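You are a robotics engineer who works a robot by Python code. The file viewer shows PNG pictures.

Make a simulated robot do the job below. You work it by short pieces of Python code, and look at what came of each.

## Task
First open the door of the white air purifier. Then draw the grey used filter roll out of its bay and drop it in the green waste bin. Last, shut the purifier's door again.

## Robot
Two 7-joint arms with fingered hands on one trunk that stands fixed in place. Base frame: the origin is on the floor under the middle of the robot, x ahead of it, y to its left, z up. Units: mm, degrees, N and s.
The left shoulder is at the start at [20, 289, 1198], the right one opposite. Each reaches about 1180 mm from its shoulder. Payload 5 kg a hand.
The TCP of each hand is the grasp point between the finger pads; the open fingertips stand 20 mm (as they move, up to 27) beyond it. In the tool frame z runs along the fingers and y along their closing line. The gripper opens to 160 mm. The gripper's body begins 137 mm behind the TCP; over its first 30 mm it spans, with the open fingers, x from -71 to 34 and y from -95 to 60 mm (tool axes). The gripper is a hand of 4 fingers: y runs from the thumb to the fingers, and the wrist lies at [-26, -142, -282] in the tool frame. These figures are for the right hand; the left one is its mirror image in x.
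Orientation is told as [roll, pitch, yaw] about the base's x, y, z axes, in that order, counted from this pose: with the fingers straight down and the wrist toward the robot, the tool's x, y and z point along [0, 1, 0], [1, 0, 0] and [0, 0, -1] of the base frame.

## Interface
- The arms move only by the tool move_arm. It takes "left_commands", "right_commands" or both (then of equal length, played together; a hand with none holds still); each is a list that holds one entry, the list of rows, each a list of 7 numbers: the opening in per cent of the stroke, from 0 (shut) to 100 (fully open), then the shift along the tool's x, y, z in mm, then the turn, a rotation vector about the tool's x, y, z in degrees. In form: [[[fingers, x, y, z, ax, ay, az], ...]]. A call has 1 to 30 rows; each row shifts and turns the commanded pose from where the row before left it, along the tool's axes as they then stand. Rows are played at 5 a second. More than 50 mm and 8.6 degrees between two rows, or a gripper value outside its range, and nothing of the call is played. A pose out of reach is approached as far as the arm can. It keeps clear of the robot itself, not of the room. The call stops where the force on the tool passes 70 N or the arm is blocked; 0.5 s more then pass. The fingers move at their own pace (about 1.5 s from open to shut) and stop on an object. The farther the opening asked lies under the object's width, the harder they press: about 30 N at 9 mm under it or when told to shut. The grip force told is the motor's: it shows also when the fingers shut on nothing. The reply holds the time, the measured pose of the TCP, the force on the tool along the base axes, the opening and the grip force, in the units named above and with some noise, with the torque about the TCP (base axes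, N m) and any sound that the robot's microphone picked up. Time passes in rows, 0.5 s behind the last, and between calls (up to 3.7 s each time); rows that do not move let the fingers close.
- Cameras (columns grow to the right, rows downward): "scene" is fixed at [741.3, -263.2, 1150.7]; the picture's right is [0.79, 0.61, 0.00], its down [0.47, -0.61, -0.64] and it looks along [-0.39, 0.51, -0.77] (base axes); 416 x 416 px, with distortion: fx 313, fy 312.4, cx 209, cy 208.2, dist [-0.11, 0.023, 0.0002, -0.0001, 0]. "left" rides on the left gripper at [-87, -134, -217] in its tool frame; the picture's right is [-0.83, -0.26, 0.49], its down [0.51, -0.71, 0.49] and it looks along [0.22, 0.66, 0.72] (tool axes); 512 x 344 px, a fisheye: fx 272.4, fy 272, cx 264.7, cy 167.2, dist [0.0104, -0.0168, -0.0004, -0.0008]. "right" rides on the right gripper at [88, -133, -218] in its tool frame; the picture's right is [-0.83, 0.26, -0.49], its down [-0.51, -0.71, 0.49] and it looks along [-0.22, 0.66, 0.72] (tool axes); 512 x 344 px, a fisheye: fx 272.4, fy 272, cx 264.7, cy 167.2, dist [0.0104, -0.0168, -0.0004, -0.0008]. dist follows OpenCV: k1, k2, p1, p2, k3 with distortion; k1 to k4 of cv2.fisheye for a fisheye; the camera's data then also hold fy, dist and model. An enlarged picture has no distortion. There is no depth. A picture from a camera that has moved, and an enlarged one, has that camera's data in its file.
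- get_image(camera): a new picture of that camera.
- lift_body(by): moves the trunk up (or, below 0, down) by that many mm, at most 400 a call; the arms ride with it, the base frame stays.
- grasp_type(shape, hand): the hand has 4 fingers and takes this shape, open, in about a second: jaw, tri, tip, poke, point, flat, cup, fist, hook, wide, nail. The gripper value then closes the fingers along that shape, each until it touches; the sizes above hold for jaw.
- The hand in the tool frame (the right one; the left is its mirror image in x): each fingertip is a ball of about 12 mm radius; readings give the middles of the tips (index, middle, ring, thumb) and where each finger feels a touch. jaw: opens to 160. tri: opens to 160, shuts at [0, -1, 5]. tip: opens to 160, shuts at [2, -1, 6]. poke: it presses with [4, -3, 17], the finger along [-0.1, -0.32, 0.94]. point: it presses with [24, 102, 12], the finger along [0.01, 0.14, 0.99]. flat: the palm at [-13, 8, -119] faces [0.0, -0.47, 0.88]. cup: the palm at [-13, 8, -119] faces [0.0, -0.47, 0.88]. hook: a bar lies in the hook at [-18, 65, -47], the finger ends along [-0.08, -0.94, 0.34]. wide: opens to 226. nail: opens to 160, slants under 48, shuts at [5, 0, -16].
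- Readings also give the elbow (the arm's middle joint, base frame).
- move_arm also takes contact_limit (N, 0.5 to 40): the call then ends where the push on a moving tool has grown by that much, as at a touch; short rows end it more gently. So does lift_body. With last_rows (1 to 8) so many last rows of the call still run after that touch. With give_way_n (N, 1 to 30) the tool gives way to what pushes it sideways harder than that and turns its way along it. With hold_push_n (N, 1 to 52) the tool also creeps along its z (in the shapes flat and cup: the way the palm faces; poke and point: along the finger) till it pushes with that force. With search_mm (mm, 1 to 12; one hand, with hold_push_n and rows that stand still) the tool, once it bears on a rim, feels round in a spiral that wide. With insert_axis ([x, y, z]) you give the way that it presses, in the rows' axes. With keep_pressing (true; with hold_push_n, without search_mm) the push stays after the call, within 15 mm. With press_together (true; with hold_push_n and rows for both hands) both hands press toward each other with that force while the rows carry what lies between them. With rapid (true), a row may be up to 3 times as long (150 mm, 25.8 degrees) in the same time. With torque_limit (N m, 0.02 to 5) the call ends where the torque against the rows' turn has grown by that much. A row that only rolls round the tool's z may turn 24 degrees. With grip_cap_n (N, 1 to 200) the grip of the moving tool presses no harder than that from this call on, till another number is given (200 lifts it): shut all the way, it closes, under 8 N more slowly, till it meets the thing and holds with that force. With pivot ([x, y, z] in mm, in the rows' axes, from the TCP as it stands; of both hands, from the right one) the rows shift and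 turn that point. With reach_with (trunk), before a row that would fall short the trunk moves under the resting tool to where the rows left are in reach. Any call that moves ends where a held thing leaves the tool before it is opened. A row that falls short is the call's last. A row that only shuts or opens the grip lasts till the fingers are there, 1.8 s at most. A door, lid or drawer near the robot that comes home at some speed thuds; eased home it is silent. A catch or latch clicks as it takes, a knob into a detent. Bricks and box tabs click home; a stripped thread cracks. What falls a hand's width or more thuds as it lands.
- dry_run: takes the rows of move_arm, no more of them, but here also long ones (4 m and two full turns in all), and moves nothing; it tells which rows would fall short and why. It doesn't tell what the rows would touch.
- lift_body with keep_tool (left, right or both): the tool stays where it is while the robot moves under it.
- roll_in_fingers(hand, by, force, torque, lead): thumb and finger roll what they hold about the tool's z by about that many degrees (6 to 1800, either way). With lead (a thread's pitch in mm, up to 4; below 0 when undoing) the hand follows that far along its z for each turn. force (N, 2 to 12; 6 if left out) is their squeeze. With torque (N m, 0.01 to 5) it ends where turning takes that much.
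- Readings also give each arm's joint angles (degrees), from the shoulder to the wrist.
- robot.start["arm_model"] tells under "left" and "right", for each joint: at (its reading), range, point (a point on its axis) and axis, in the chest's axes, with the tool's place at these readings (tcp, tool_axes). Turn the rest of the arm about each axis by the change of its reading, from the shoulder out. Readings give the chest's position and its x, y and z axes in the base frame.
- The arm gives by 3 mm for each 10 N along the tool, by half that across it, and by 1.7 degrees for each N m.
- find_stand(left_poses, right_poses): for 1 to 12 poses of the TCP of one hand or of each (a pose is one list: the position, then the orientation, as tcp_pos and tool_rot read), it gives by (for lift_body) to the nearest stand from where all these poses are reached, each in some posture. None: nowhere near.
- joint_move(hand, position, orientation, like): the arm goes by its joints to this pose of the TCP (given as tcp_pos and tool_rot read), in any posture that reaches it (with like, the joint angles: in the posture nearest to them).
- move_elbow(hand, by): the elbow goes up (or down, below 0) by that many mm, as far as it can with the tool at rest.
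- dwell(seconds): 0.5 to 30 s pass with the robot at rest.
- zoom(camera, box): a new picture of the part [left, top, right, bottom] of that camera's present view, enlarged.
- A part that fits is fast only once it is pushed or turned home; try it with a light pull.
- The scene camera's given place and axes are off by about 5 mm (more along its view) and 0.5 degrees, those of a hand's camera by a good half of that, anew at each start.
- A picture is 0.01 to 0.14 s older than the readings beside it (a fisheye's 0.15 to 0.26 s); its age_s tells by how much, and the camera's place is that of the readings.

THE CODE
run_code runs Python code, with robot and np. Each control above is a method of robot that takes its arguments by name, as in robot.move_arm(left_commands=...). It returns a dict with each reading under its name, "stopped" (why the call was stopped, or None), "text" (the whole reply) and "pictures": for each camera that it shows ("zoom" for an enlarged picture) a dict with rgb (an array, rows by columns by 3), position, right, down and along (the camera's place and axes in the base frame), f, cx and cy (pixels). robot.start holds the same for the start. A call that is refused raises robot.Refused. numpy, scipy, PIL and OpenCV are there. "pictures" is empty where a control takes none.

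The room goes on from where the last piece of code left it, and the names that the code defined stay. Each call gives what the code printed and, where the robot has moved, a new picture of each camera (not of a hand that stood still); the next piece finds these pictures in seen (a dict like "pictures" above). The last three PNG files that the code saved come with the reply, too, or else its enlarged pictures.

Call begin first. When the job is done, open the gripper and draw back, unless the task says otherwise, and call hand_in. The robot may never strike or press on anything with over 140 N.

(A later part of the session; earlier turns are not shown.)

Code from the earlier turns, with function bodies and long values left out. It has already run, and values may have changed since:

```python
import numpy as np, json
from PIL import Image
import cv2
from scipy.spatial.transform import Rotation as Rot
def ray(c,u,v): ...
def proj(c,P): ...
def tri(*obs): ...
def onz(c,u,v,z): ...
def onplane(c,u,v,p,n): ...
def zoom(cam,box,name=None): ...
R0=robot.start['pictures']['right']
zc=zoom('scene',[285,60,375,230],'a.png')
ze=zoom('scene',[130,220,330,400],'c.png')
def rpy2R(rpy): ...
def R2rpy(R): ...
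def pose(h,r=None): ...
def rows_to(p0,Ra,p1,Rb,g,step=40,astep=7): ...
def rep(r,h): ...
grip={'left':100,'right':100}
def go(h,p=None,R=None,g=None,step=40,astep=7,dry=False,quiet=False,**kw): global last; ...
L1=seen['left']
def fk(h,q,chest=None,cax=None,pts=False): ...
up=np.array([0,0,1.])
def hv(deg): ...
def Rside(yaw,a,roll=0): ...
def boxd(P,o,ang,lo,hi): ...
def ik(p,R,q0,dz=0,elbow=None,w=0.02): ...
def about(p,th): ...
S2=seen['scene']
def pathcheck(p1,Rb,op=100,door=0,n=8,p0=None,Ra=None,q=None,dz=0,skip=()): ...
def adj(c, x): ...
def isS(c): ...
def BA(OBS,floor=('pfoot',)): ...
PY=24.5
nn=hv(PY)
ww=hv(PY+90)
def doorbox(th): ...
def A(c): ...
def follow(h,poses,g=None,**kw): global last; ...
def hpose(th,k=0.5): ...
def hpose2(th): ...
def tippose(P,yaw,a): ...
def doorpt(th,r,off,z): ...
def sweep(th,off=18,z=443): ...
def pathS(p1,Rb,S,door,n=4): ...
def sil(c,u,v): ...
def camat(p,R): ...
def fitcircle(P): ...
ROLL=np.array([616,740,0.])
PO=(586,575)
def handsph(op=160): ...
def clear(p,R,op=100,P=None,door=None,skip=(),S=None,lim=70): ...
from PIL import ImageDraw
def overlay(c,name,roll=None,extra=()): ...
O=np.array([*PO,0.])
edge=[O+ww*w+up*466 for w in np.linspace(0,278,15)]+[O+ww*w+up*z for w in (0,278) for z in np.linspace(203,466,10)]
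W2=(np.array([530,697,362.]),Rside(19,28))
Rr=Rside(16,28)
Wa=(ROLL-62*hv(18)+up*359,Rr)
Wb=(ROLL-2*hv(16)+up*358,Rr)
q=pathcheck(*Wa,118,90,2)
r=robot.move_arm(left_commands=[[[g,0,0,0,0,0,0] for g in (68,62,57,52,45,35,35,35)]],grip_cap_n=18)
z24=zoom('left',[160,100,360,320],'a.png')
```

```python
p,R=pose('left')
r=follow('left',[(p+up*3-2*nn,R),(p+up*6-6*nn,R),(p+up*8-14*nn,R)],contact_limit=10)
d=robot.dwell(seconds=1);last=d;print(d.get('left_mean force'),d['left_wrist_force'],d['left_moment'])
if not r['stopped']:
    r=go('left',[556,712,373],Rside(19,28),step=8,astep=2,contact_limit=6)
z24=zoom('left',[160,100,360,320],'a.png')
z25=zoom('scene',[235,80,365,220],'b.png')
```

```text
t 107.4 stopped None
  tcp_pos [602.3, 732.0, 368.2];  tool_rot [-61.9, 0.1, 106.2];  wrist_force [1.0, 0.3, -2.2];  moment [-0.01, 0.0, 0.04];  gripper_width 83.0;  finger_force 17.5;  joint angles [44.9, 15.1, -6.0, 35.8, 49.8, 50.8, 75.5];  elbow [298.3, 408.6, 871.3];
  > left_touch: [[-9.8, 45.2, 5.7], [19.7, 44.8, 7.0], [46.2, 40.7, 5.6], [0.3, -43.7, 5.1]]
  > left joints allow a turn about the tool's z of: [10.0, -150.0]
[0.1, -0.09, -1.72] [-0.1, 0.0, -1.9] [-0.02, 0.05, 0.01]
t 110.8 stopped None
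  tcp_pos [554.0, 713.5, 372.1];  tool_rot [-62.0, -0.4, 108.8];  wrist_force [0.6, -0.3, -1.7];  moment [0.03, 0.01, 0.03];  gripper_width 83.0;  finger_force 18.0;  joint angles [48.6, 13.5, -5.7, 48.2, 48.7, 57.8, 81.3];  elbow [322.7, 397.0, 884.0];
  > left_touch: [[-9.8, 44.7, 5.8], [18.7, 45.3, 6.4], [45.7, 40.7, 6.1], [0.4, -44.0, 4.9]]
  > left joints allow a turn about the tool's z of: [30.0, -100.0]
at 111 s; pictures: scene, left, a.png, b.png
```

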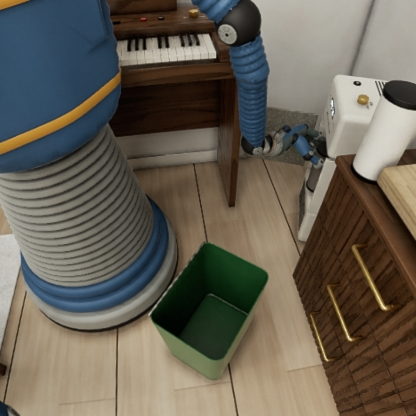

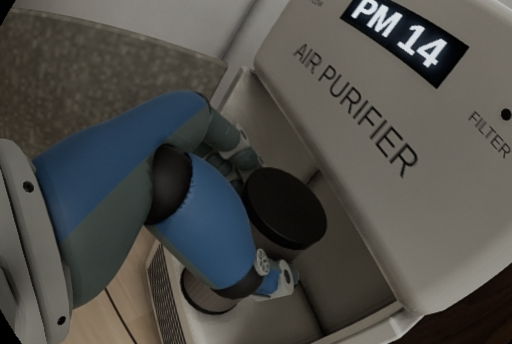

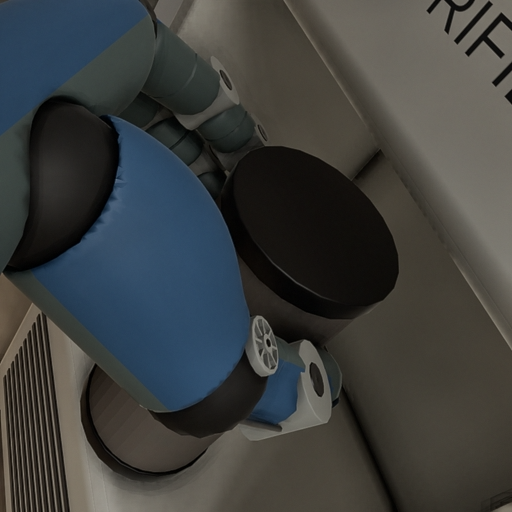

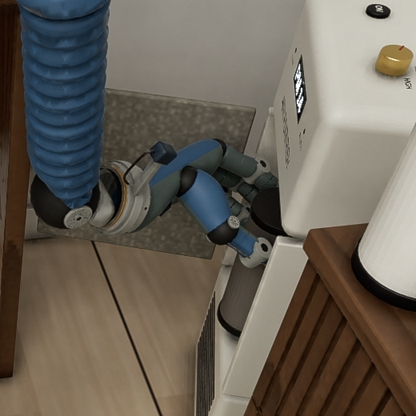

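```python
p,R=pose('left');ax=Rside(16,28).T@up
Sroll=np.vstack([handsph(85),[[*(ax*t),46] for t in (10,-30,-70,-100,-125)]])
print('bin',[onz(A(S2),*uv,z) for z in (320,) for uv in [(205,242),(268,275),(219,362),(150,316)]])
print(tri((A(S2),267,276),(A(L1),437,158)),tri((A(S2),219,361),(A(L1),491,113)),tri((A(S2),267,276),(A(R0),111,243)))
WP=[([482,665,376],30),([475,545,400],27),([500,400,500],10),([545,260,560],-25),([540,130,560],-55),([522,35,560],-70),([522,35,420],-70)]
def checkway(WP,S,door,a=28,n=3):
    p0,Ra=pose('left');q=np.array(last['left_joint angles']);rows=[]
    for w in WP:
        p1=np.array(w[0],float);Rb=Rside(w[1],w[2] if len(w)>2 else a);rv=Rot.from_matrix(Ra.T@Rb).as_rotvec()
        for t in np.linspace(0,1,n+1)[1:]:
            p=p0+(p1-p0)*t;R=Ra@Rot.from_rotvec(rv*t).as_matrix();q,P,e=ik(p,R,q)
            print(p,np.round(q),P[3],round(e,1),clear(p,R,0,P,door,S=S,lim=60))
        rows+=rows_to(p0,Ra,p1,Rb,grip['left'],50,8.5);p0,Ra=p1,Rb
    return rows
rows=checkway(WP,Sroll,90);print(len(rows));print(robot.dry_run(left_commands=[rows[:30]])['text'])
```

```text
bin [array([399.3, 160.1, 320. ]), array([618.1, 177.6, 320. ]), array([ 644.4, -103.9,  320. ]), array([ 425.9, -120.1,  320. ])]
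(array([618.2, 174.4, 319. ]), [1.3, 1.3]) (array([ 641.1, -102. ,  315.8]), [1.6, 1.6]) (array([617.1, 183.4, 305. ]), [3.0, 3.0])
[530.  697.3 373.4] [50. 12. -4. 54. 52. 61. 82.] [334.4 382.6 895.3] 0.0 {'pbase': (0, 'h28'), 'ptop': (36, 'h24'), 'door': (47, 'h22'), 'pL': (52, 'h16'), 'pR': (54, 'h13')}
[506.  681.2 374.7] [52. 11. -2. 58. 55. 64. 82.] [341.4 373.5 899.9] 0.0 {'pbase': (8, 'h28'), 'ptop': (40, 'h24'), 'pR': (55, 'h14'), 'door': (55, 'h16')}
[482. 665. 376.] [52. 10.  0. 60. 58. 66. 83.] [346.6 365.4 903.3] 0.0 {'pbase': (28, 'h28'), 'ptop': (52, 'h24')}
[479.7 625.  384. ] [54.  8.  1. 65. 58. 70. 84.] [357.7 345.5 911.2] 0.0 {'pbase': (48, 'h28'), 'ptop': (58, 'h24')}
[477.3 585.  392. ] [55.  5.  1. 69. 59. 73. 85.] [366.3 325.  917.9] 0.0 {'pR': (57, 'h24')}
[475. 545. 400.] [56.  3.  2. 72. 60. 75. 86.] [372.8 304.2 923.8] 0.0 {}
[483.3 496.7 433.3] [61. -1.  2. 80. 57. 80. 89.] [391.8 277.9 949.4] 0.0 {}
[491.7 448.3 466.7] [64. -4.  1. 88. 55. 83. 91.] [405.9 250.3 974.4] 0.0 {}
[500. 400. 500.] [68. -8.  2. 95. 54. 87. 92.] [416.1 221.9 999.8] 0.0 {}
[515.  353.3 520. ] [ 69. -12.  -2.  99.  47.  89.  93.] [ 416.5  194.4 1011.5] 0.0 {}
[530.  306.7 540. ] [ 71. -16.  -6. 103.  40.  92.  94.] [ 415.8  168.4 1024.8] 0.0 {}
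[545. 260. 560.] [ 73. -19. -10. 107.  32.  93.  94.] [ 414.3  143.9 1040.2] 0.0 {}
[543.3 216.7 560. ] [ 72. -20. -12. 107.  24.  96.  92.] [ 411.5  139.1 1037.7] 0.0 {}
[541.7 173.3 560. ] [ 72. -20. -13. 106.  14.  98.  88.] [ 412.4  139.7 1039.1] 0.0 {'bin': (57, 'h28')}
[540. 130. 560.] [ 73. -20. -14. 105.   5.  98.  84.] [ 414.6  140.3 1044.2] 0.0 {'bin': (57, 'h28')}
[534.   98.3 560. ] [ 74. -20. -13. 104.   0.  98.  80.] [ 416.1  139.7 1048.7] 0.0 {'bin': (56, 'h28')}
[528.   66.7 560. ] [ 75. -20. -12. 104.  -4.  96.  77.] [ 417.8  139.  1053.9] 0.0 {'bin': (57, 'h28')}
[522.  35. 560.] [ 75. -20. -10. 103.  -9.  95.  74.] [ 419.5  138.3 1059.6] 0.0 {'bin': (57, 'h28')}
[522.   35.  513.3] [ 70. -19. -12.  95.  -9.  92.  73.] [ 407.1  149.1 1019.2] 0.0 {'bin': (10, 'h28')}
[522.   35.  466.7] [ 64. -17. -13.  86. -10.  89.  73.] [390.1 160.9 979.4] 0.0 {'bin': (-36, 'h28')}
[522.  35. 420.] [ 58. -16. -14.  76. -10.  86.  73.] [367.8 173.9 939.6] 0.0 {'bin': (-83, 'h28')}
23
every row is in reach
left fingertips at the last pose, as now bent (base frame): [[578.0, 44.0, 427.0], [573.0, 58.0, 401.0], [562.0, 72.0, 378.0], [474.0, 12.0, 419.0]]
at 111 s; pictures: scene
```

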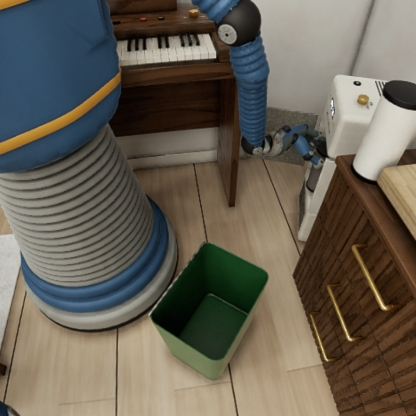

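```python
r=go('left',[482,665,378],Rside(30,28),step=10,astep=2,contact_limit=6)
if not r['stopped']:
    r=follow('left',[(np.array(w[0],float),Rside(w[1],28)) for w in [([478,605,388],28),([475,545,400],27),([483,497,433],21),([492,448,467],15),([500,400,500],10)]])
```

```text
t 115.5 stopped None
  tcp_pos [481.4, 664.9, 379.3];  tool_rot [-62.0, 0.4, 120.0];  wrist_force [0.1, -0.2, -2.4];  moment [-0.02, 0.01, 0.04];  gripper_width 83.2;  finger_force 17.6;  joint angles [52.4, 10.7, 0.7, 59.9, 57.2, 66.3, 82.7];  elbow [348.7, 371.4, 899.9];
  > left_touch: [[-10.0, 45.8, 5.7], [18.2, 44.5, 6.8], [45.3, 40.7, 5.8], [-0.4, -43.5, 5.2]]
  > left joints allow a turn about the tool's z of: [70.0, -110.0]
t 118.1 stopped None
  tcp_pos [501.2, 399.0, 498.6];  tool_rot [-61.7, -0.2, 99.9];  wrist_force [0.3, 1.0, -1.9];  moment [0.02, -0.02, -0.01];  gripper_width 82.7;  finger_force 17.8;  joint angles [67.4, -7.9, 1.6, 93.0, 53.9, 86.3, 91.1];  elbow [415.7, 224.7, 996.8];
  > left_touch: [[-9.7, 45.0, 6.0], [18.3, 45.0, 7.4], [45.7, 39.0, 4.9], [-0.1, -43.9, 5.3]]
  > left joints allow a turn about the tool's z of: [100.0, -130.0]
at 118 s; pictures: scene, left
```

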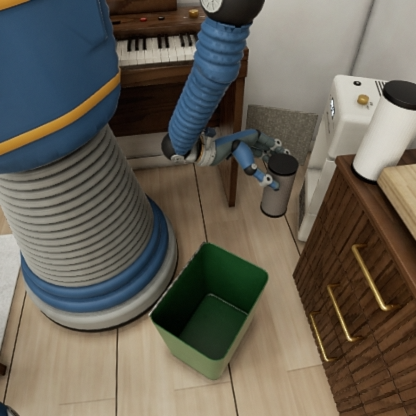

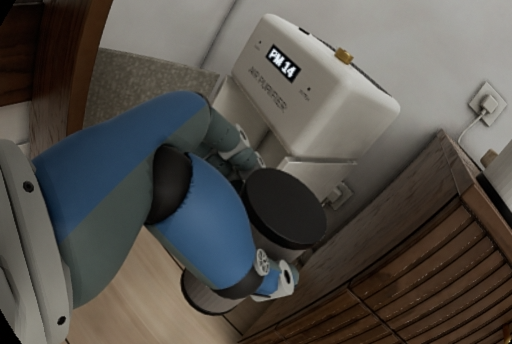

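```python
def dense(WP,step=22,astep=4,a=28):
    p0,Ra=pose('left');out=[]
    for w in WP:
        p1=np.array(w[0],float);Rb=Rside(w[1],w[2] if len(w)>2 else a);rv=Rot.from_matrix(Ra.T@Rb).as_rotvec(degrees=True)
        n=max(1,int(np.ceil(max(np.linalg.norm(p1-p0)/step,np.linalg.norm(rv)/astep))))
        for t in np.linspace(0,1,n+1)[1:]: out.append((p0+(p1-p0)*t,Ra@Rot.from_rotvec(rv*t,degrees=True).as_matrix()))
        p0,Ra=p1,Rb
    return out
r=follow('left',dense([([540,260,550],-25),([540,130,550],-58),([523,32,540],-75)]))
z25=zoom('scene',[130,130,330,390],'b.png')
```

```text
t 123.3 stopped None
  tcp_pos [524.3, 31.9, 537.7];  tool_rot [-61.7, -0.6, 15.3];  wrist_force [-0.2, -0.3, -2.0];  moment [0.05, 0.02, 0.04];  gripper_width 82.8;  finger_force 18.0;  joint angles [73.9, -10.4, -4.6, 96.5, -21.6, 89.9, 64.4];  elbow [431.2, 211.8, 1041.2];
  > left_touch: [[-10.2, 45.1, 6.6], [18.4, 45.2, 6.8], [45.5, 40.1, 5.3], [-0.4, -44.7, 5.1]]
  > left joints allow a turn about the tool's z of: [260.0, -240.0]
at 123 s; pictures: scene, left, b.png
```

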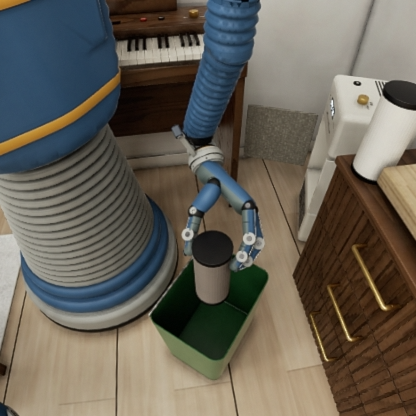

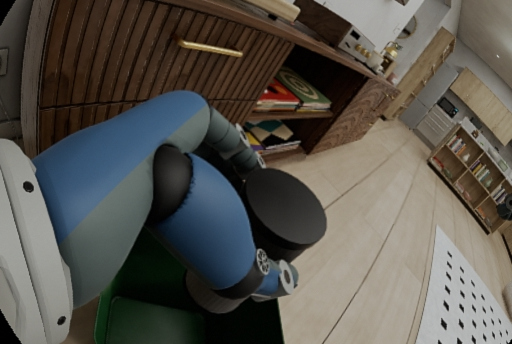

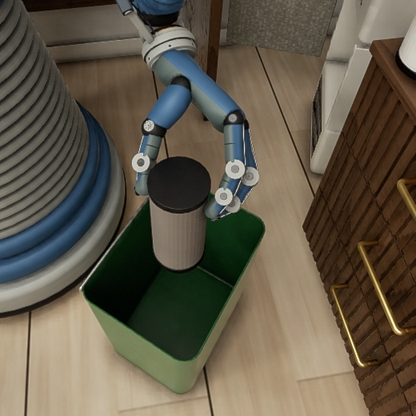

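```python
Rb=Rside(-80,28)
print(robot.dry_run(left_commands=[rows_to(*pose('left'),np.array([520,30,365.]),Rb,35,20)])['text'])
r=go('left',[520,30,365],Rb,step=12,contact_limit=5)
z25=zoom('scene',[130,170,310,390],'b.png')
```

```text
every row is in reach
left fingertips at the last pose, as now bent (base frame): [[574.0, 29.0, 371.0], [572.0, 42.0, 345.0], [563.0, 60.0, 322.0], [465.0, 16.0, 363.0]]
t 130.9 stopped None
  tcp_pos [518.8, 30.0, 365.4];  tool_rot [-62.3, 0.4, 9.8];  wrist_force [0.2, -0.7, -2.8];  moment [0.01, -0.03, 0.02];  gripper_width 82.8;  finger_force 17.8;  joint angles [50.7, -6.4, -8.5, 57.8, -29.4, 75.5, 71.4];  elbow [343.7, 243.5, 889.3];
  > left_touch: [[-9.9, 45.2, 5.9], [19.2, 45.4, 5.9], [45.3, 40.6, 5.5], [0.8, -43.6, 5.2]]
  > left joints allow a turn about the tool's z of: [30.0, -150.0]
at 131 s; pictures: scene, left, b.png
```

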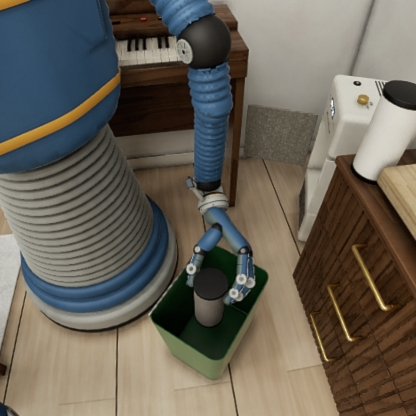

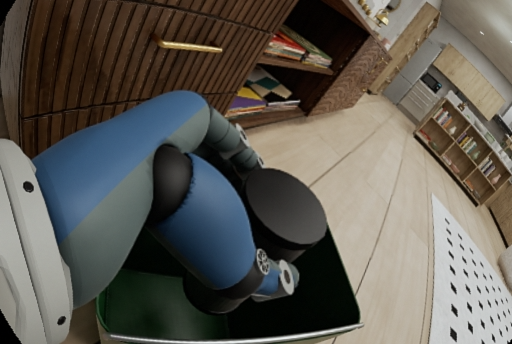

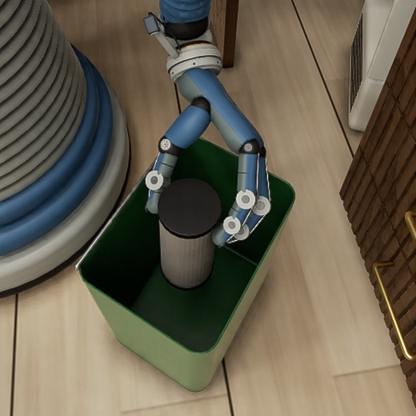

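```python
r=robot.move_arm(left_commands=[[[70,0,0,0,0,0,0]]*4]);last=r;grip['left']=70;rep(r,'left')
r=go('left',[522,50,540],Rside(-72,30),step=20)
z25=zoom('scene',[130,220,310,400],'b.png')
```

```text
t 132.6 stopped None
  tcp_pos [519.3, 29.5, 365.9];  tool_rot [-62.3, 0.4, 9.8];  wrist_force [0.0, -0.1, -0.3];  moment [-0.03, -0.01, -0.02];  gripper_width 111.8;  finger_force 0.1;  joint angles [50.8, -6.5, -8.5, 57.9, -29.4, 75.4, 71.4];  elbow [344.4, 240.8, 893.7];
  > left joints allow a turn about the tool's z of: [30.0, -150.0]
  > heard: thud
t 135.0 stopped None
  tcp_pos [521.6, 49.4, 540.0];  tool_rot [-59.4, -0.2, 18.2];  wrist_force [0.6, 0.0, 0.0];  moment [-0.02, 0.04, -0.05];  gripper_width 111.9;  finger_force 0.1;  joint angles [75.2, -9.2, -3.3, 99.9, -19.4, 89.8, 62.3];  elbow [439.8, 222.5, 1053.0];
  > left joints allow a turn about the tool's z of: [260.0, -250.0]
at 135 s; pictures: scene, left, b.png
```

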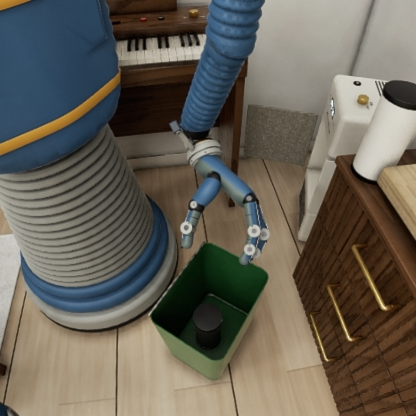

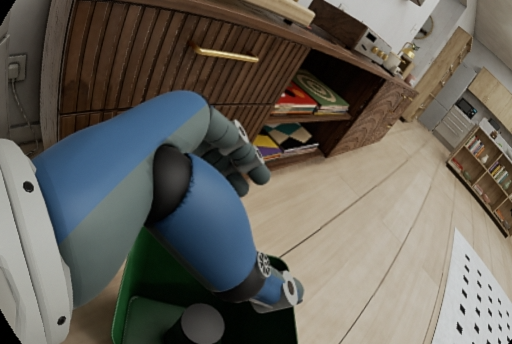

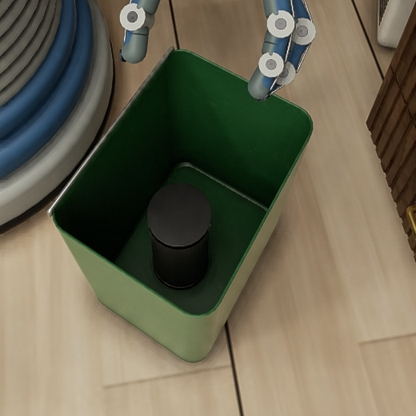

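```python
print('door corner',onz(A(seen['scene']),247,105,464),doorpt(90,280,0,464))
def straddle(th,r_,yaw,a,op=80,z=446,gap=0):
    R=Rside(yaw,a);S=handsph(op);tips=S[[17,20,23],:3]@R.T;n=hv(PY-th)
    off=-(6+12+gap)-(tips@n).max()
    return doorpt(th,r_,off,z),R
Sj=handsph(80);Sj2=np.delete(Sj,[17,20,23],0)
for th in (90,75,60,45,35):
    best=[]
    for r_ in (130,160,190,220):
      for yaw in range(10,91,10):
        for a in (60,70,80,90):
            p,R=straddle(th,r_,yaw,a)
            c=clear(p,R,0,None,None,S=Sj,lim=99);m=min([v[0] for v in c.values()]+[99])
            d=clear(p,R,0,None,th,S=Sj2).get('door',(90,))[0]
            best.append((min(m,d+35),r_,yaw,a,m,d))
    best.sort(reverse=True);print(th,best[:6])
Sc=handsph(2);Sc2=np.delete(Sc,[14,17,20,23],0)
def pushpose(th,r_,yaw,a,z=440,gap=0):
    R=Rside(yaw,a);tips=Sc[[14,17,20,23],:3]@R.T;n=hv(PY-th)
    return doorpt(th,r_,-(6+12+gap)-(tips@n).max(),z),R
for th in (50,45,40,30,20,10,0):
    best=[]
    for r_ in (130,160,190,210):
      for yaw in range(0,61,10):
        for a in (40,50,60,70,80):
            p,R=pushpose(th,r_,yaw,a)
            c=clear(p,R,0,None,None,S=Sc2,lim=99);m=min([v[0] for v in c.values()]+[99])
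            d=clear(p,R,0,None,th,S=Sc2).get('door',(90,))[0]
            best.append((min(m,d+35),r_,yaw,a,m,d))
    best.sort(reverse=True);print(th,best[:6])
```

```text
door corner [200.1 699.5 464. ] [211.2 707.9 464. ]
90 [(54, 190, 40, 90, 54, 23), (49, 130, 30, 80, 49, 17), (47, 160, 50, 80, 47, 13), (47, 130, 10, 90, 47, 23), (46, 190, 60, 80, 53, 11), (44, 220, 50, 90, 44, 25)]
75 [(55, 160, 20, 90, 55, 22), (53, 130, 10, 90, 53, 21), (51, 160, 40, 80, 51, 17), (50, 190, 30, 90, 50, 23), (48, 130, 40, 70, 54, 13), (45, 130, 50, 70, 45, 10)]
60 [(58, 160, 40, 70, 58, 26), (57, 130, 40, 60, 57, 26), (56, 190, 20, 90, 60, 21), (55, 160, 10, 90, 55, 20), (53, 160, 30, 80, 53, 25), (53, 130, 50, 60, 57, 18)]
45 [(66, 160, 40, 60, 66, 31), (64, 160, 30, 70, 66, 29), (61, 190, 40, 70, 61, 28), (59, 130, 40, 60, 59, 31), (58, 190, 20, 80, 61, 23), (58, 160, 20, 80, 58, 23)]
35 [(66, 220, 50, 60, 76, 31), (64, 220, 40, 70, 69, 29), (64, 190, 40, 60, 71, 29), (63, 220, 40, 60, 63, 29), (62, 160, 40, 60, 62, 29), (58, 220, 60, 60, 58, 28)]
50 [(34, 190, 60, 80, 35, -1), (34, 190, 50, 80, 42, -1), (34, 190, 40, 80, 41, -1), (34, 160, 40, 80, 45, -1), (34, 160, 30, 80, 45, -1), (34, 130, 30, 80, 43, -1)]
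45 [(34, 190, 50, 80, 41, -1), (34, 190, 40, 80, 47, -1), (34, 190, 30, 80, 44, -1), (34, 160, 40, 80, 38, -1), (34, 160, 30, 80, 58, -1), (34, 160, 20, 80, 37, -1)]
40 [(35, 210, 20, 80, 41, 0), (35, 190, 20, 80, 45, 0), (35, 160, 20, 80, 51, 0), (35, 130, 20, 80, 51, 0), (35, 130, 10, 80, 40, 0), (34, 210, 50, 80, 39, -1)]
30 [(43, 210, 0, 80, 43, 13), (40, 210, 10, 80, 63, 5), (40, 190, 10, 80, 60, 5), (40, 160, 10, 80, 56, 5), (40, 130, 10, 80, 59, 5), (38, 210, 20, 70, 55, 3)]
20 [(53, 210, 20, 50, 56, 18), (53, 210, 10, 70, 68, 18), (53, 190, 10, 70, 58, 18), (51, 190, 20, 50, 51, 18), (49, 210, 30, 40, 56, 14), (49, 210, 20, 60, 71, 14)]
10 [(66, 210, 20, 40, 77, 31), (66, 190, 20, 40, 69, 31), (62, 210, 20, 50, 71, 27), (62, 190, 20, 50, 67, 27), (58, 210, 20, 60, 64, 23), (58, 210, 10, 60, 58, 24)]
0 [(43, 210, 30, 40, 43, 31), (43, 210, 20, 40, 43, 33), (43, 190, 30, 40, 43, 31), (43, 190, 20, 40, 43, 33), (43, 160, 30, 40, 43, 31), (43, 160, 20, 40, 43, 33)]
at 135 s; pictures: none, as the robot has not moved
```

```python
T1=[25,35,45,60,75,90]
def st(th,z=446,gap=0): return straddle(th,np.interp(th,T1,[215,200,172,160,165,175]),np.interp(th,T1,[50,44,40,40,40,40]),np.interp(th,T1,[58,60,62,70,78,82]),z=z,gap=gap)
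ps,Rs=st(90,530,22);print(ps)
grip['left']=50
WP=[([540,150,570],-50,35),([535,290,580],-15,42),([490,440,580],12,55),([440,590,560],30,70),(ps,40,82)]
rows=checkway(WP,Sj,90);print(len(rows));print(robot.dry_run(left_commands=[rows[:30]])['text'])
q=None
for th in (90,80,70,60,50,40,30,25):
    p,R=st(th);q,P,e=ik(p,R,[85,20,5,90,80,40,30] if q is None else q);print(th,p,np.round(q),round(e,1),clear(p,R,0,P,th,S=Sj2))
```

```text
[305.8 753.6 530. ]
[527.7  82.9 550. ] [ 77.  -7.  -1. 105. -14.  92.  62.] [ 443.   229.  1066.3] 0.0 {}
[533.9 116.5 560. ] [ 78.  -5.   1. 108.  -9.  93.  62.] [ 447.7  244.5 1076.4] 0.0 {}
[540. 150. 570.] [ 80.  -3.   3. 111.  -3.  94.  61.] [ 451.7  260.4 1086.9] 0.0 {}
[538.3 196.7 573.3] [ 80.   1.   8. 114.   6.  95.  61.] [ 453.4  284.4 1091.5] 0.0 {}
[536.7 243.3 576.7] [ 81.   4.  12. 116.  15.  95.  61.] [ 454.2  309.2 1097.9] 0.0 {}
[535. 290. 580.] [ 82.   8.  16. 116.  25.  94.  61.] [ 453.7  334.7 1106.1] 0.0 {}
[520. 340. 580.] [ 84.  12.  18. 117.  31.  91.  61.] [ 451.7  368.5 1123.6] 0.0 {}
[505. 390. 580.] [ 87.  17.  19. 118.  38.  87.  59.] [ 446.4  403.2 1142.8] 0.0 {}
[490. 440. 580.] [ 89.  22.  20. 117.  45.  82.  55.] [ 437.2  438.  1162. ] 0.0 {}
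[473.3 490.  573.3] [ 92.  27.  18. 116.  48.  76.  50.] [ 421.   478.9 1181.6] 0.0 {}
[456.7 540.  566.7] [ 95.  33.  17. 114.  53.  70.  44.] [ 401.1  516.  1198.5] 0.0 {}
[440. 590. 560.] [ 97.  38.  15. 110.  60.  64.  35.] [ 379.1  548.6 1210.3] 0.0 {'keybed': (58, 'h8')}
[395.3 644.5 550. ] [ 98.  44.  10. 109.  60.  60.  30.] [ 346.4  587.7 1216.2] 0.0 {'keybed': (42, 'h4'), 'leg': (49, 'h6')}
[350.5 699.1 540. ] [100.  50.   6. 107.  62.  54.  23.] [ 312.5  620.3 1220. ] 0.0 {'keybed': (34, 'h1'), 'leg': (45, 'h4'), 'door': (51, 'h23')}
[305.8 753.6 530. ] [101.  55.   2. 102.  66.  50.  14.] [ 279.4  646.5 1219.7] 0.0 {'keybed': (43, 'h1'), 'door': (52, 'h23')}
21
every row is in reach
left fingertips at the last pose, as now bent (base frame): [[274.0, 814.0, 517.0], [251.0, 795.0, 513.0], [228.0, 776.0, 515.0], [354.0, 701.0, 518.0]]
90 [314.9 733.6 446. ] [86. 34. -5. 92. 76. 31. 25.] 0.0 {'door': (16, 'h20'), 'keybed': (34, 'fore'), 'leg': (40, 'h1')}
80 [343.9 704.5 446. ] [86. 31. -3. 93. 76. 34. 29.] 0.0 {'door': (16, 'h20'), 'keybed': (40, 'h1'), 'leg': (50, 'h4'), 'ptop': (68, 'h9')}
70 [372.6 686.  446. ] [85. 28. -1. 92. 74. 37. 35.] 0.0 {'door': (20, 'h20'), 'keybed': (50, 'h2'), 'leg': (52, 'h4'), 'ptop': (66, 'h9')}
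60 [397.  676.7 446. ] [84. 26.  0. 92. 71. 41. 43.] 0.0 {'door': (26, 'h16'), 'leg': (58, 'h6'), 'keybed': (59, 'h2'), 'ptop': (69, 'h9')}
50 [415.6 661.9 446. ] [82. 23.  2. 92. 68. 45. 51.] 0.0 {'door': (29, 'h16'), 'leg': (59, 'h6'), 'keybed': (68, 'h4')}
40 [435.  639.6 446. ] [81. 20.  4. 90. 71. 48. 54.] 0.0 {'door': (31, 'h16'), 'leg': (63, 'h8')}
30 [462.  615.9 446. ] [80. 19.  8. 85. 80. 52. 50.] 0.0 {'door': (32, 'h13'), 'ptop': (65, 'h14'), 'pR': (68, 'h14')}
25 [478.6 608.9 446. ] [79. 18. 10. 81. 85. 54. 47.] 0.0 {'door': (28, 'h13'), 'pR': (50, 'h14'), 'ptop': (51, 'h14')}
at 135 s; pictures: scene
```

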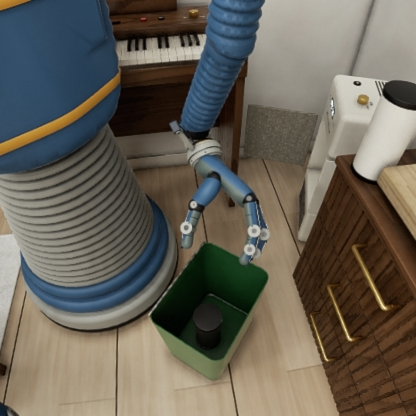

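```python
def st(th,z=446,gap=0): return straddle(th,np.interp(th,T1,[215,200,172,160,162,165]),np.interp(th,T1,[50,44,40,40,42,44]),np.interp(th,T1,[58,60,62,70,77,82]),z=z,gap=gap)
ps,Rs=st(90,525,20)
for z,g in ((525,20),(446,20),(446,0)):
    p,R=st(90,z,g);q,P,e=ik(p,R,[90,40,0,95,70,40,20]);print(p,clear(p,R,0,P,90,S=Sj))
WP=[([540,150,570],-50,35),([535,290,580],-15,42),([490,440,580],12,55),([445,600,560],32,70),([390,700,535],38,76)]
r=follow('left',dense(WP,step=25,astep=5),g=50)
checkway([(ps,44,82)],Sj,90);
```

```text
[313.9 759.8 525. ] {'door': (46, 'h23'), 'keybed': (60, 'h1')}
[313.9 759.8 446. ] {'door': (19, 'h23'), 'keybed': (51, 'fore'), 'ptop': (54, 'h9'), 'leg': (61, 'h1')}
[322.2 741.6 446. ] {'door': (0, 'h23'), 'keybed': (52, 'fore'), 'ptop': (54, 'h9'), 'leg': (59, 'h1')}
t 143.6 stopped None
  tcp_pos [392.5, 698.3, 528.1];  tool_rot [-13.8, 0.6, 127.7];  wrist_force [0.5, -0.4, -0.2];  moment [0.05, 0.02, -0.05];  gripper_width 79.3;  finger_force 0.0;  joint angles [96.9, 45.7, 8.5, 101.0, 65.5, 53.1, 22.8];  elbow [334.8, 604.8, 1205.3];
  > left joints allow a turn about the tool's z of: [340.0, -160.0]
[366.3 718.8 527.1] [ 98.  48.   7. 101.  68.  52.  19.] [ 320.3  618.4 1210. ] 0.0 {'door': (37, 'h23'), 'keybed': (59, 'h1')}
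[340.1 739.3 526. ] [ 99.  51.   5. 100.  69.  50.  16.] [ 303.7  632.6 1212.4] 0.0 {'door': (36, 'h23'), 'keybed': (56, 'h1')}
[313.9 759.8 525. ] [100.  54.   3.  99.  72.  49.  12.] [ 286.8  645.9 1213.9] 0.0 {'door': (46, 'h23')}
at 144 s; pictures: scene, left
```

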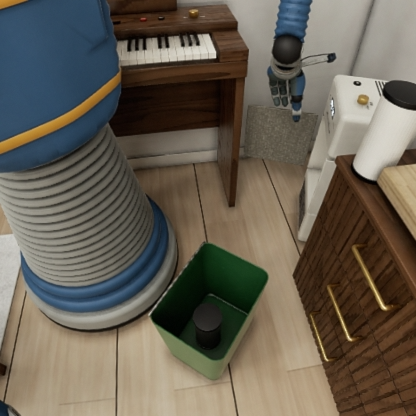

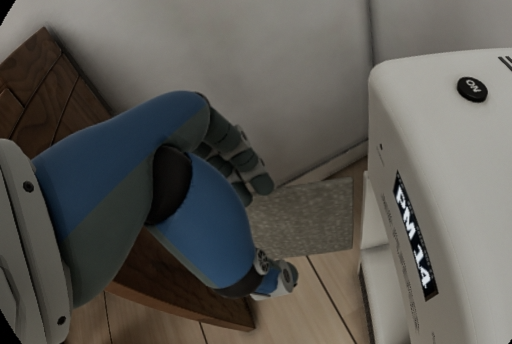

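```python
r=go('left',ps,Rs,step=12,astep=3,contact_limit=5)
c=robot.get_image(camera='left')['pictures']['left']
if not r['stopped']: r=go('left',*st(90,446,20),step=8,contact_limit=4)
z26=zoom('left',[180,100,400,320],'a.png')
z25=zoom('scene',[215,30,365,190],'b.png')
```

```text
t 148.0 stopped None
  tcp_pos [312.1, 760.8, 524.8];  tool_rot [-7.9, 0.0, 134.0];  wrist_force [0.1, 0.1, 0.3];  moment [-0.04, -0.03, 0.0];  gripper_width 79.3;  finger_force 0.1;  joint angles [100.0, 53.9, 3.3, 98.8, 71.6, 49.2, 11.9];  elbow [286.7, 650.1, 1212.2];
  > left joints allow a turn about the tool's z of: [360.0, -150.0]
t 151.6 stopped None
  tcp_pos [315.2, 760.4, 446.8];  tool_rot [-7.9, -0.1, 134.1];  wrist_force [-0.2, -0.5, -0.6];  moment [0.0, 0.01, -0.02];  gripper_width 79.3;  finger_force 0.1;  joint angles [84.7, 49.2, 10.5, 87.9, 74.3, 44.3, 12.8];  elbow [312.8, 623.4, 1138.7];
  > left joints allow a turn about the tool's z of: [360.0, -170.0]
at 152 s; pictures: scene, left, a.png, b.png
```

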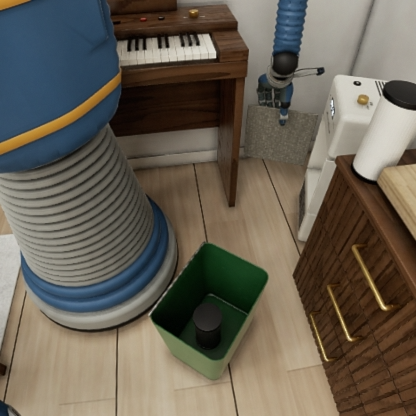

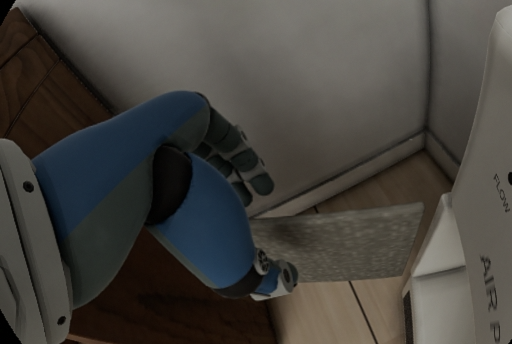

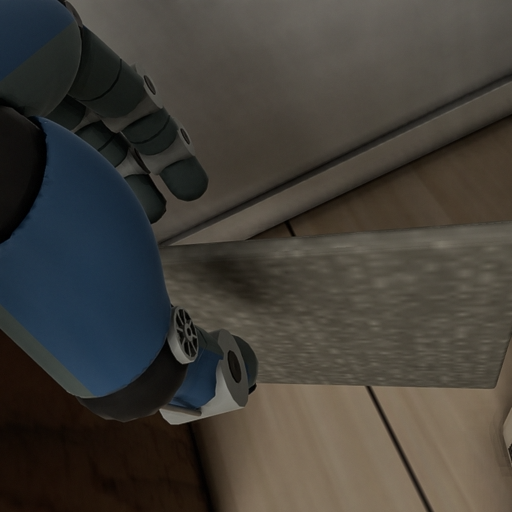

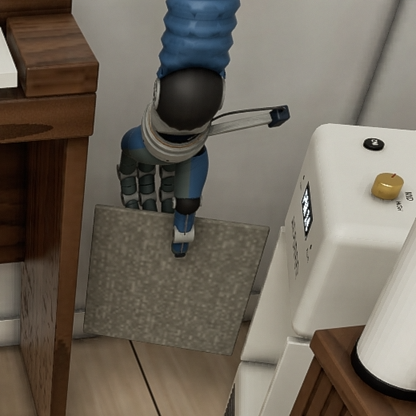

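```python
r=follow('left',[st(90,444,10),st(90,443,0)]+[st(t,443) for t in np.arange(87.5,24.9,-2.5)],contact_limit=7)
z25=zoom('scene',[215,60,365,230],'b.png')
```

```text
t 162.1 stopped None
  tcp_pos [479.6, 609.3, 443.4];  tool_rot [-32.0, -0.3, 140.1];  wrist_force [-0.2, 0.5, 0.0];  moment [0.0, 0.01, 0.0];  gripper_width 79.7;  finger_force 0.1;  joint angles [75.8, 27.1, 23.5, 80.2, 74.5, 64.4, 44.8];  elbow [406.9, 474.6, 1068.7];
  > left joints allow a turn about the tool's z of: [280.0, -340.0]
at 162 s; pictures: scene, left, b.png
```

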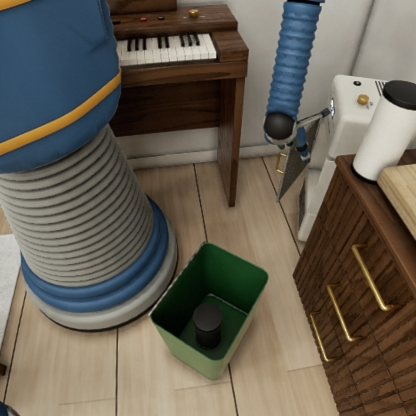

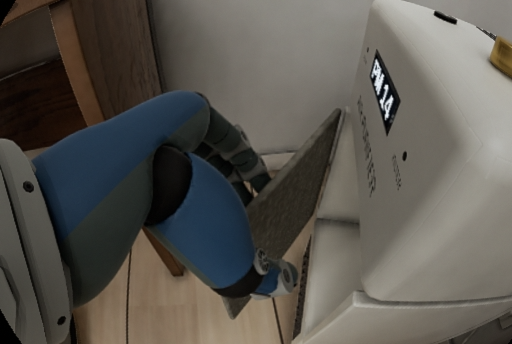

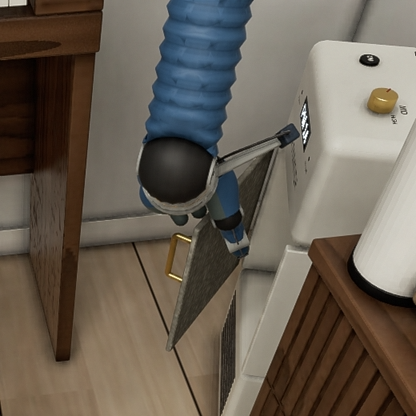

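```python
print(onz(A(z25),169,351,194),doorpt(25,280,0,194))
r=go('left',*st(25,448,8),step=8,contact_limit=5,quiet=True)
r=go('left',*st(25,520,8),step=12,contact_limit=5)
def pp(th,z=438,gap=0): return pushpose(th,190,np.interp(th,[0,25],[25,25]),np.interp(th,[0,10,25],[42,48,62]),z,gap)
for th,z,g in [(25,520,14),(25,438,14),(20,438,0),(10,438,0),(0,438,0)]:
    p,R=pp(th,z,g);q,P,e=ik(p,R,last['left_joint angles']);print(th,p,np.round(q),clear(p,R,0,P,th,S=Sc2))
r=go('left',g=2,quiet=True)
r=go('left',*pp(25,520,14),g=2,step=10,astep=4)
```

```text
[466.1 547.2 194. ] [463.6 544.  194. ]
t 166.4 stopped None
  tcp_pos [468.9, 609.4, 517.2];  tool_rot [-31.9, 0.1, 139.9];  wrist_force [-1.2, -0.1, -0.3];  moment [-0.04, 0.01, 0.05];  gripper_width 79.7;  finger_force 0.1;  joint angles [86.1, 31.2, 21.0, 93.7, 72.7, 67.3, 47.9];  elbow [408.2, 510.4, 1137.0];
  > left joints allow a turn about the tool's z of: [270.0, -130.0]
25 [425.5 634.3 520. ] [ 89.  36.  10. 108.  43.  65.  50.] {'keybed': (35, 'h4'), 'leg': (49, 'h6')}
25 [425.5 634.3 438. ] [78. 32. 13. 96. 44. 61. 51.] {'door': (18, 'h13'), 'leg': (49, 'h6'), 'keybed': (51, 'h2')}
20 [456.3 632.7 438. ] [76. 30. 14. 93. 43. 63. 54.] {'door': (10, 'h13')}
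10 [487.5 633.3 438. ] [72. 27. 14. 88. 41. 68. 63.] {'door': (23, 'h13')}
0 [518.4 639.1 438. ] [69. 24. 14. 83. 41. 69. 66.] {'door': (34, 'h15'), 'ptop': (45, 'h15'), 'pR': (57, 'h13')}
t 171.4 stopped None
  tcp_pos [426.3, 634.0, 520.8];  tool_rot [-28.2, 0.2, 114.8];  wrist_force [0.5, 0.2, 0.5];  moment [-0.01, -0.03, -0.07];  gripper_width 4.5;  finger_force 0.0;  joint angles [88.7, 35.6, 9.1, 107.5, 42.9, 64.2, 51.1];  elbow [384.9, 543.7, 1156.4];
  > left joints allow a turn about the tool's z of: [270.0, -160.0]
at 171 s; pictures: scene, left
```

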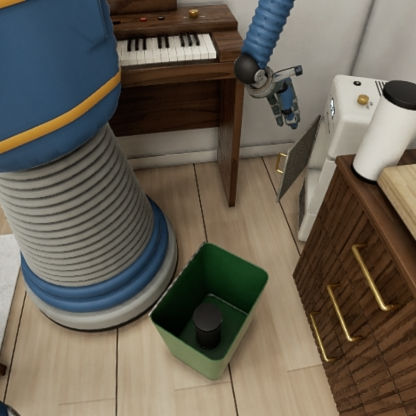

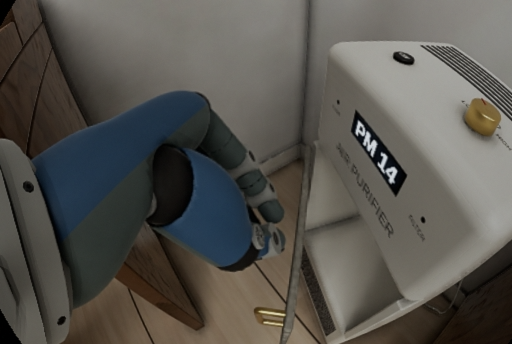

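```python
r=go('left',*pp(25,438,14),step=10,contact_limit=4)
if not r['stopped']:
    r=follow('left',[pp(25,438,6)]+[pp(t) for t in np.arange(25,3.9,-1.5)],contact_limit=6)
z26=zoom('left',[200,60,420,320],'a.png')
z25=zoom('scene',[255,90,355,230],'b.png')
```

```text
t 175.4 stopped None
  tcp_pos [425.3, 635.6, 438.0];  tool_rot [-28.1, -0.2, 115.0];  wrist_force [-0.3, -0.3, -1.1];  moment [0.01, -0.02, -0.03];  gripper_width 4.5;  finger_force 0.1;  joint angles [76.8, 32.0, 12.9, 95.1, 43.8, 60.8, 51.7];  elbow [385.3, 519.9, 1083.9];
  > left joints allow a turn about the tool's z of: [270.0, -150.0]
t 179.4 stopped None
  tcp_pos [505.7, 636.3, 439.6];  tool_rot [-45.6, -0.3, 115.3];  wrist_force [-0.4, -0.7, -1.5];  moment [0.03, 0.02, -0.03];  gripper_width 4.5;  finger_force 0.2;  joint angles [69.4, 26.5, 16.4, 83.8, 40.7, 69.8, 63.1];  elbow [385.3, 476.4, 1026.0];
  > left joints allow a turn about the tool's z of: [250.0, -110.0]
at 179 s; pictures: scene, left, a.png, b.png
```

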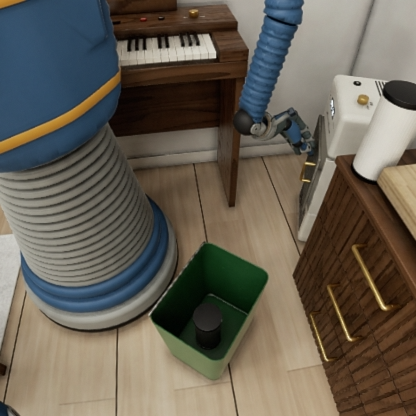

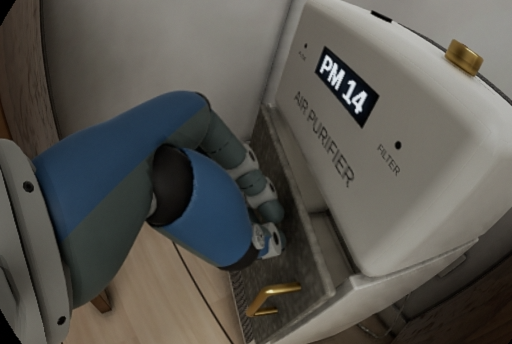

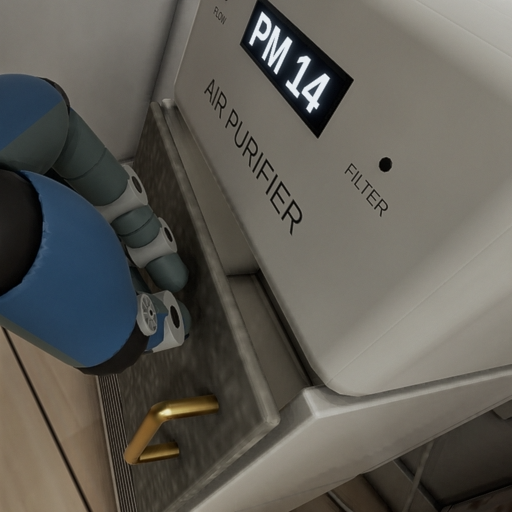

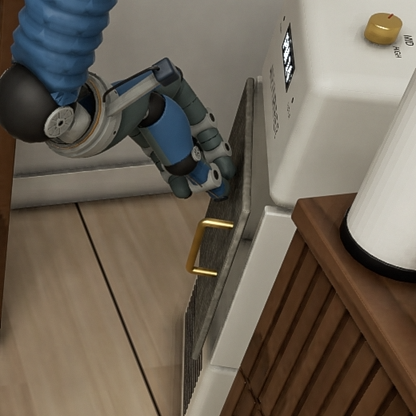

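```python
p,R=pose('left');print(pp(0)[0])
r=follow('left',[(p+nn*d,R) for d in np.arange(1,20.1,1)],contact_limit=4)
d=robot.dwell(seconds=0.6);last=d;print(d.get('left_mean force'),d['left_tcp_pos'])
z26=zoom('left',[200,60,420,320],'a.png')
z25=zoom('scene',[285,60,375,230],'b.png')
```

```text
[518.4 639.1 438. ]
t 182.4 stopped stopped in row 12 (left hand): the force on the tool changed by as much as was asked; the commanded pose now lies on the row's line, as far along as the tool got
  tcp_pos [511.4, 640.1, 437.1];  tool_rot [-45.6, -0.3, 115.4];  wrist_force [-2.9, -1.0, 0.1];  moment [-0.02, 0.0, 0.05];  gripper_width 3.5;  finger_force 0.0;  joint angles [69.4, 26.5, 16.5, 82.7, 41.0, 69.1, 62.3];  elbow [385.3, 476.4, 1026.0];
  > left_touch: [[-17.9, 15.4, 20.4], -, -, -]
  > left joints allow a turn about the tool's z of: [260.0, -170.0]
  > stopped in row 12 (left hand): the force on the tool changed by as much as was asked; the commanded pose now lies on the row's line, as far along as the tool got
[-2.65, -1.15, -0.3] [511.7, 640.3, 437.3]
at 183 s; pictures: scene, left, a.png, b.png
```

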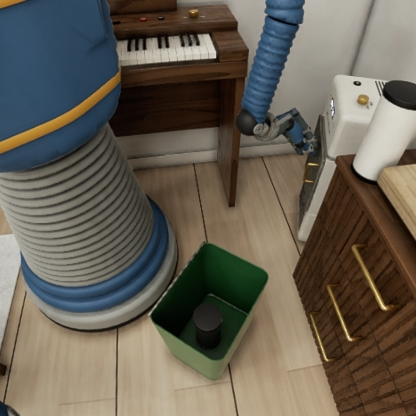

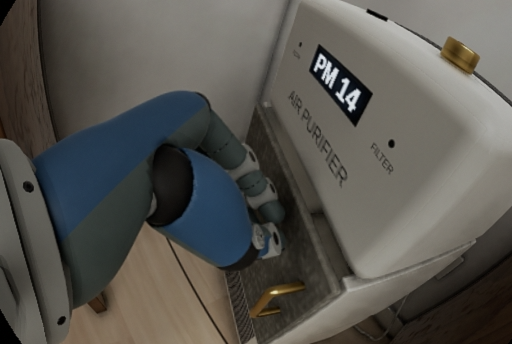

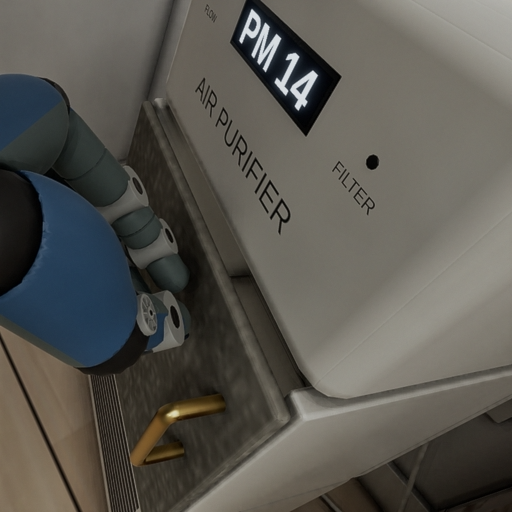

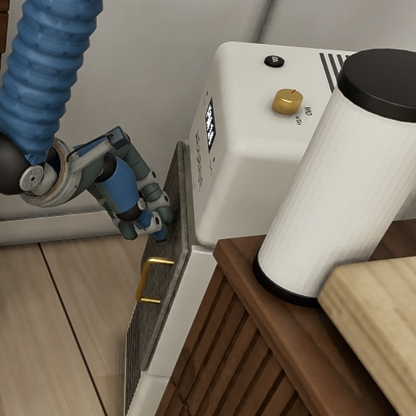

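```python
def shift(a,b,box):
    l,t,r_,bt=box
    ga=cv2.cvtColor(a['rgb'],cv2.COLOR_RGB2GRAY).astype(np.float32);gb=cv2.cvtColor(b['rgb'],cv2.COLOR_RGB2GRAY).astype(np.float32)
    M=np.array([[1,0,l],[0,1,t]],np.float32)
    cc,M=cv2.findTransformECC(ga[t:bt,l:r_],gb,M,cv2.MOTION_TRANSLATION,(3,100,1e-6),None,3)
    return round(cc,3),round(float(M[0,2]-l),2),round(float(M[1,2]-t),2)
print('handle',shift(zc,z25,(132,250,178,310)),'body',shift(zc,z25,(255,50,310,125)),'door edge',shift(zc,z25,(136,310,170,378)))
im=np.hstack([zc['rgb'][200:400,100:240],z25['rgb'][200:400,100:240]])
Image.fromarray(im).resize((280*4,800),Image.LANCZOS).save('a.png')
```

```text
handle (0.988, -0.1, 0.04) body (0.999, 0.0, -0.03) door edge (0.998, -0.03, 0.09)
at 183 s; pictures: a.png
```

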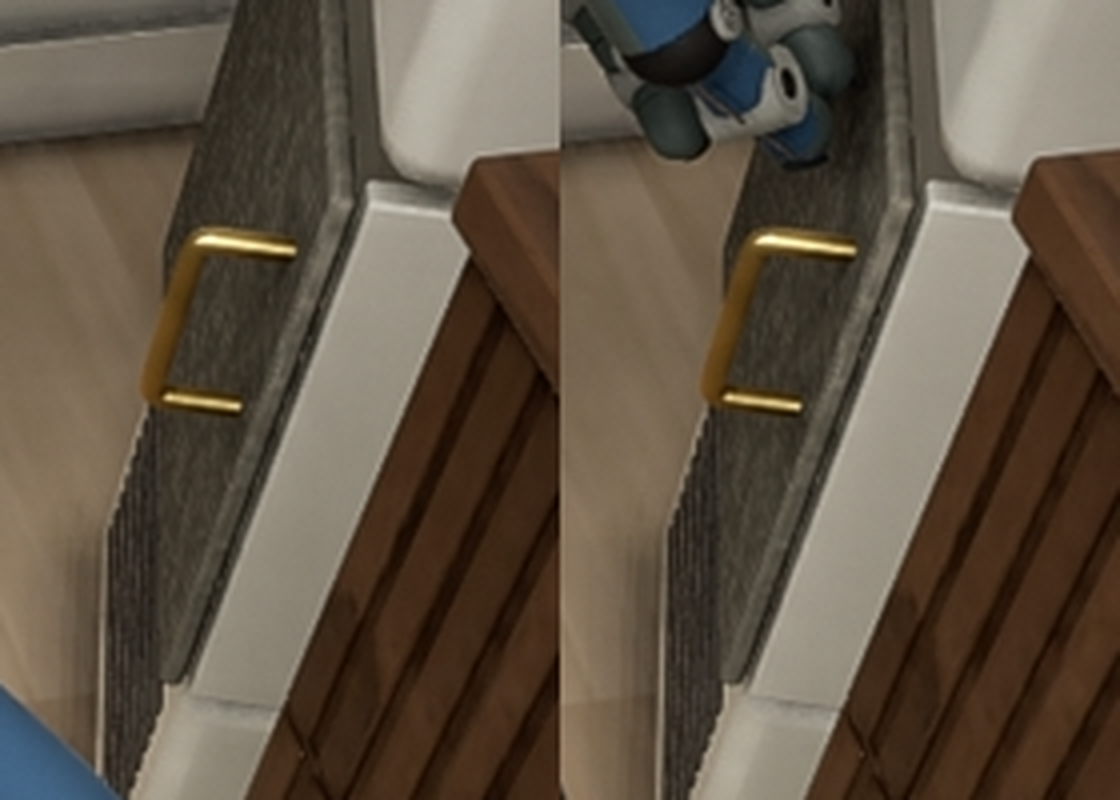

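```python
p,R=pose('left')
go('left',p-35*nn+up*5,R,step=8,quiet=True)
checkway([([470,540,560],25,45),([500,400,640],12,48)],handsph(160),0,n=2)
r=follow('left',dense([([470,540,560],25,45),([500,400,640],12,48)]))
r=robot.move_arm(left_commands=[[[100,0,0,0,0,0,0]]*4]);last=r;grip['left']=100
d=robot.dwell(seconds=3);last=d;rep(d,'left')
z27=zoom('scene',[285,60,375,230],'a.png')
print('handle',shift(zc,z27,(132,250,178,310)),'body',shift(zc,z27,(255,50,310,125)),'white roll',shift(zc,z27,(250,230,330,310)))
z28=zoom('scene',[130,220,330,400],'b.png')
print('bin',shift(ze,z28,(30,190,210,350)))
```

```text
[475.6 582.2 501.4] [ 77.  26.  16. 100.  41.  79.  67.] [ 404.1  476.6 1077.6] 0.0 {}
[470. 540. 560.] [ 83.  26.  18. 110.  45.  84.  68.] [ 418.1  470.8 1120.6] 0.0 {}
[485. 470. 600.] [ 87.  22.  20. 117.  46.  88.  66.] [ 435.8  439.6 1150.4] 0.0 {}
[500. 400. 640.] [ 92.  17.  23. 122.  48.  91.  62.] [ 449.4  405.8 1182.4] 0.0 {}
t 188.6 stopped None
  tcp_pos [500.1, 400.6, 641.1];  tool_rot [-41.8, 0.0, 101.9];  wrist_force [0.9, -0.2, 0.8];  moment [0.0, -0.01, -0.02];  gripper_width 3.9;  finger_force 0.1;  joint angles [91.5, 17.3, 22.4, 122.3, 47.8, 90.7, 62.7];  elbow [453.1, 409.2, 1178.8];
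  > left joints allow a turn about the tool's z of: [120.0, -160.0]
t 194.2 stopped None
  tcp_pos [500.0, 400.6, 641.1];  tool_rot [-41.9, 0.2, 101.8];  wrist_force [-0.3, 0.6, -0.9];  moment [0.04, -0.03, 0.0];  gripper_width 158.7;  finger_force 0.0;  joint angles [91.5, 17.4, 22.3, 122.4, 47.5, 90.7, 62.9];  elbow [447.5, 407.3, 1179.0];
handle (0.991, -0.01, 0.01) body (0.999, -0.0, 0.03) white roll (0.999, -0.19, -0.13)
bin (0.993, -0.11, 0.13)
at 194 s; pictures: scene, left, a.png, b.png
```

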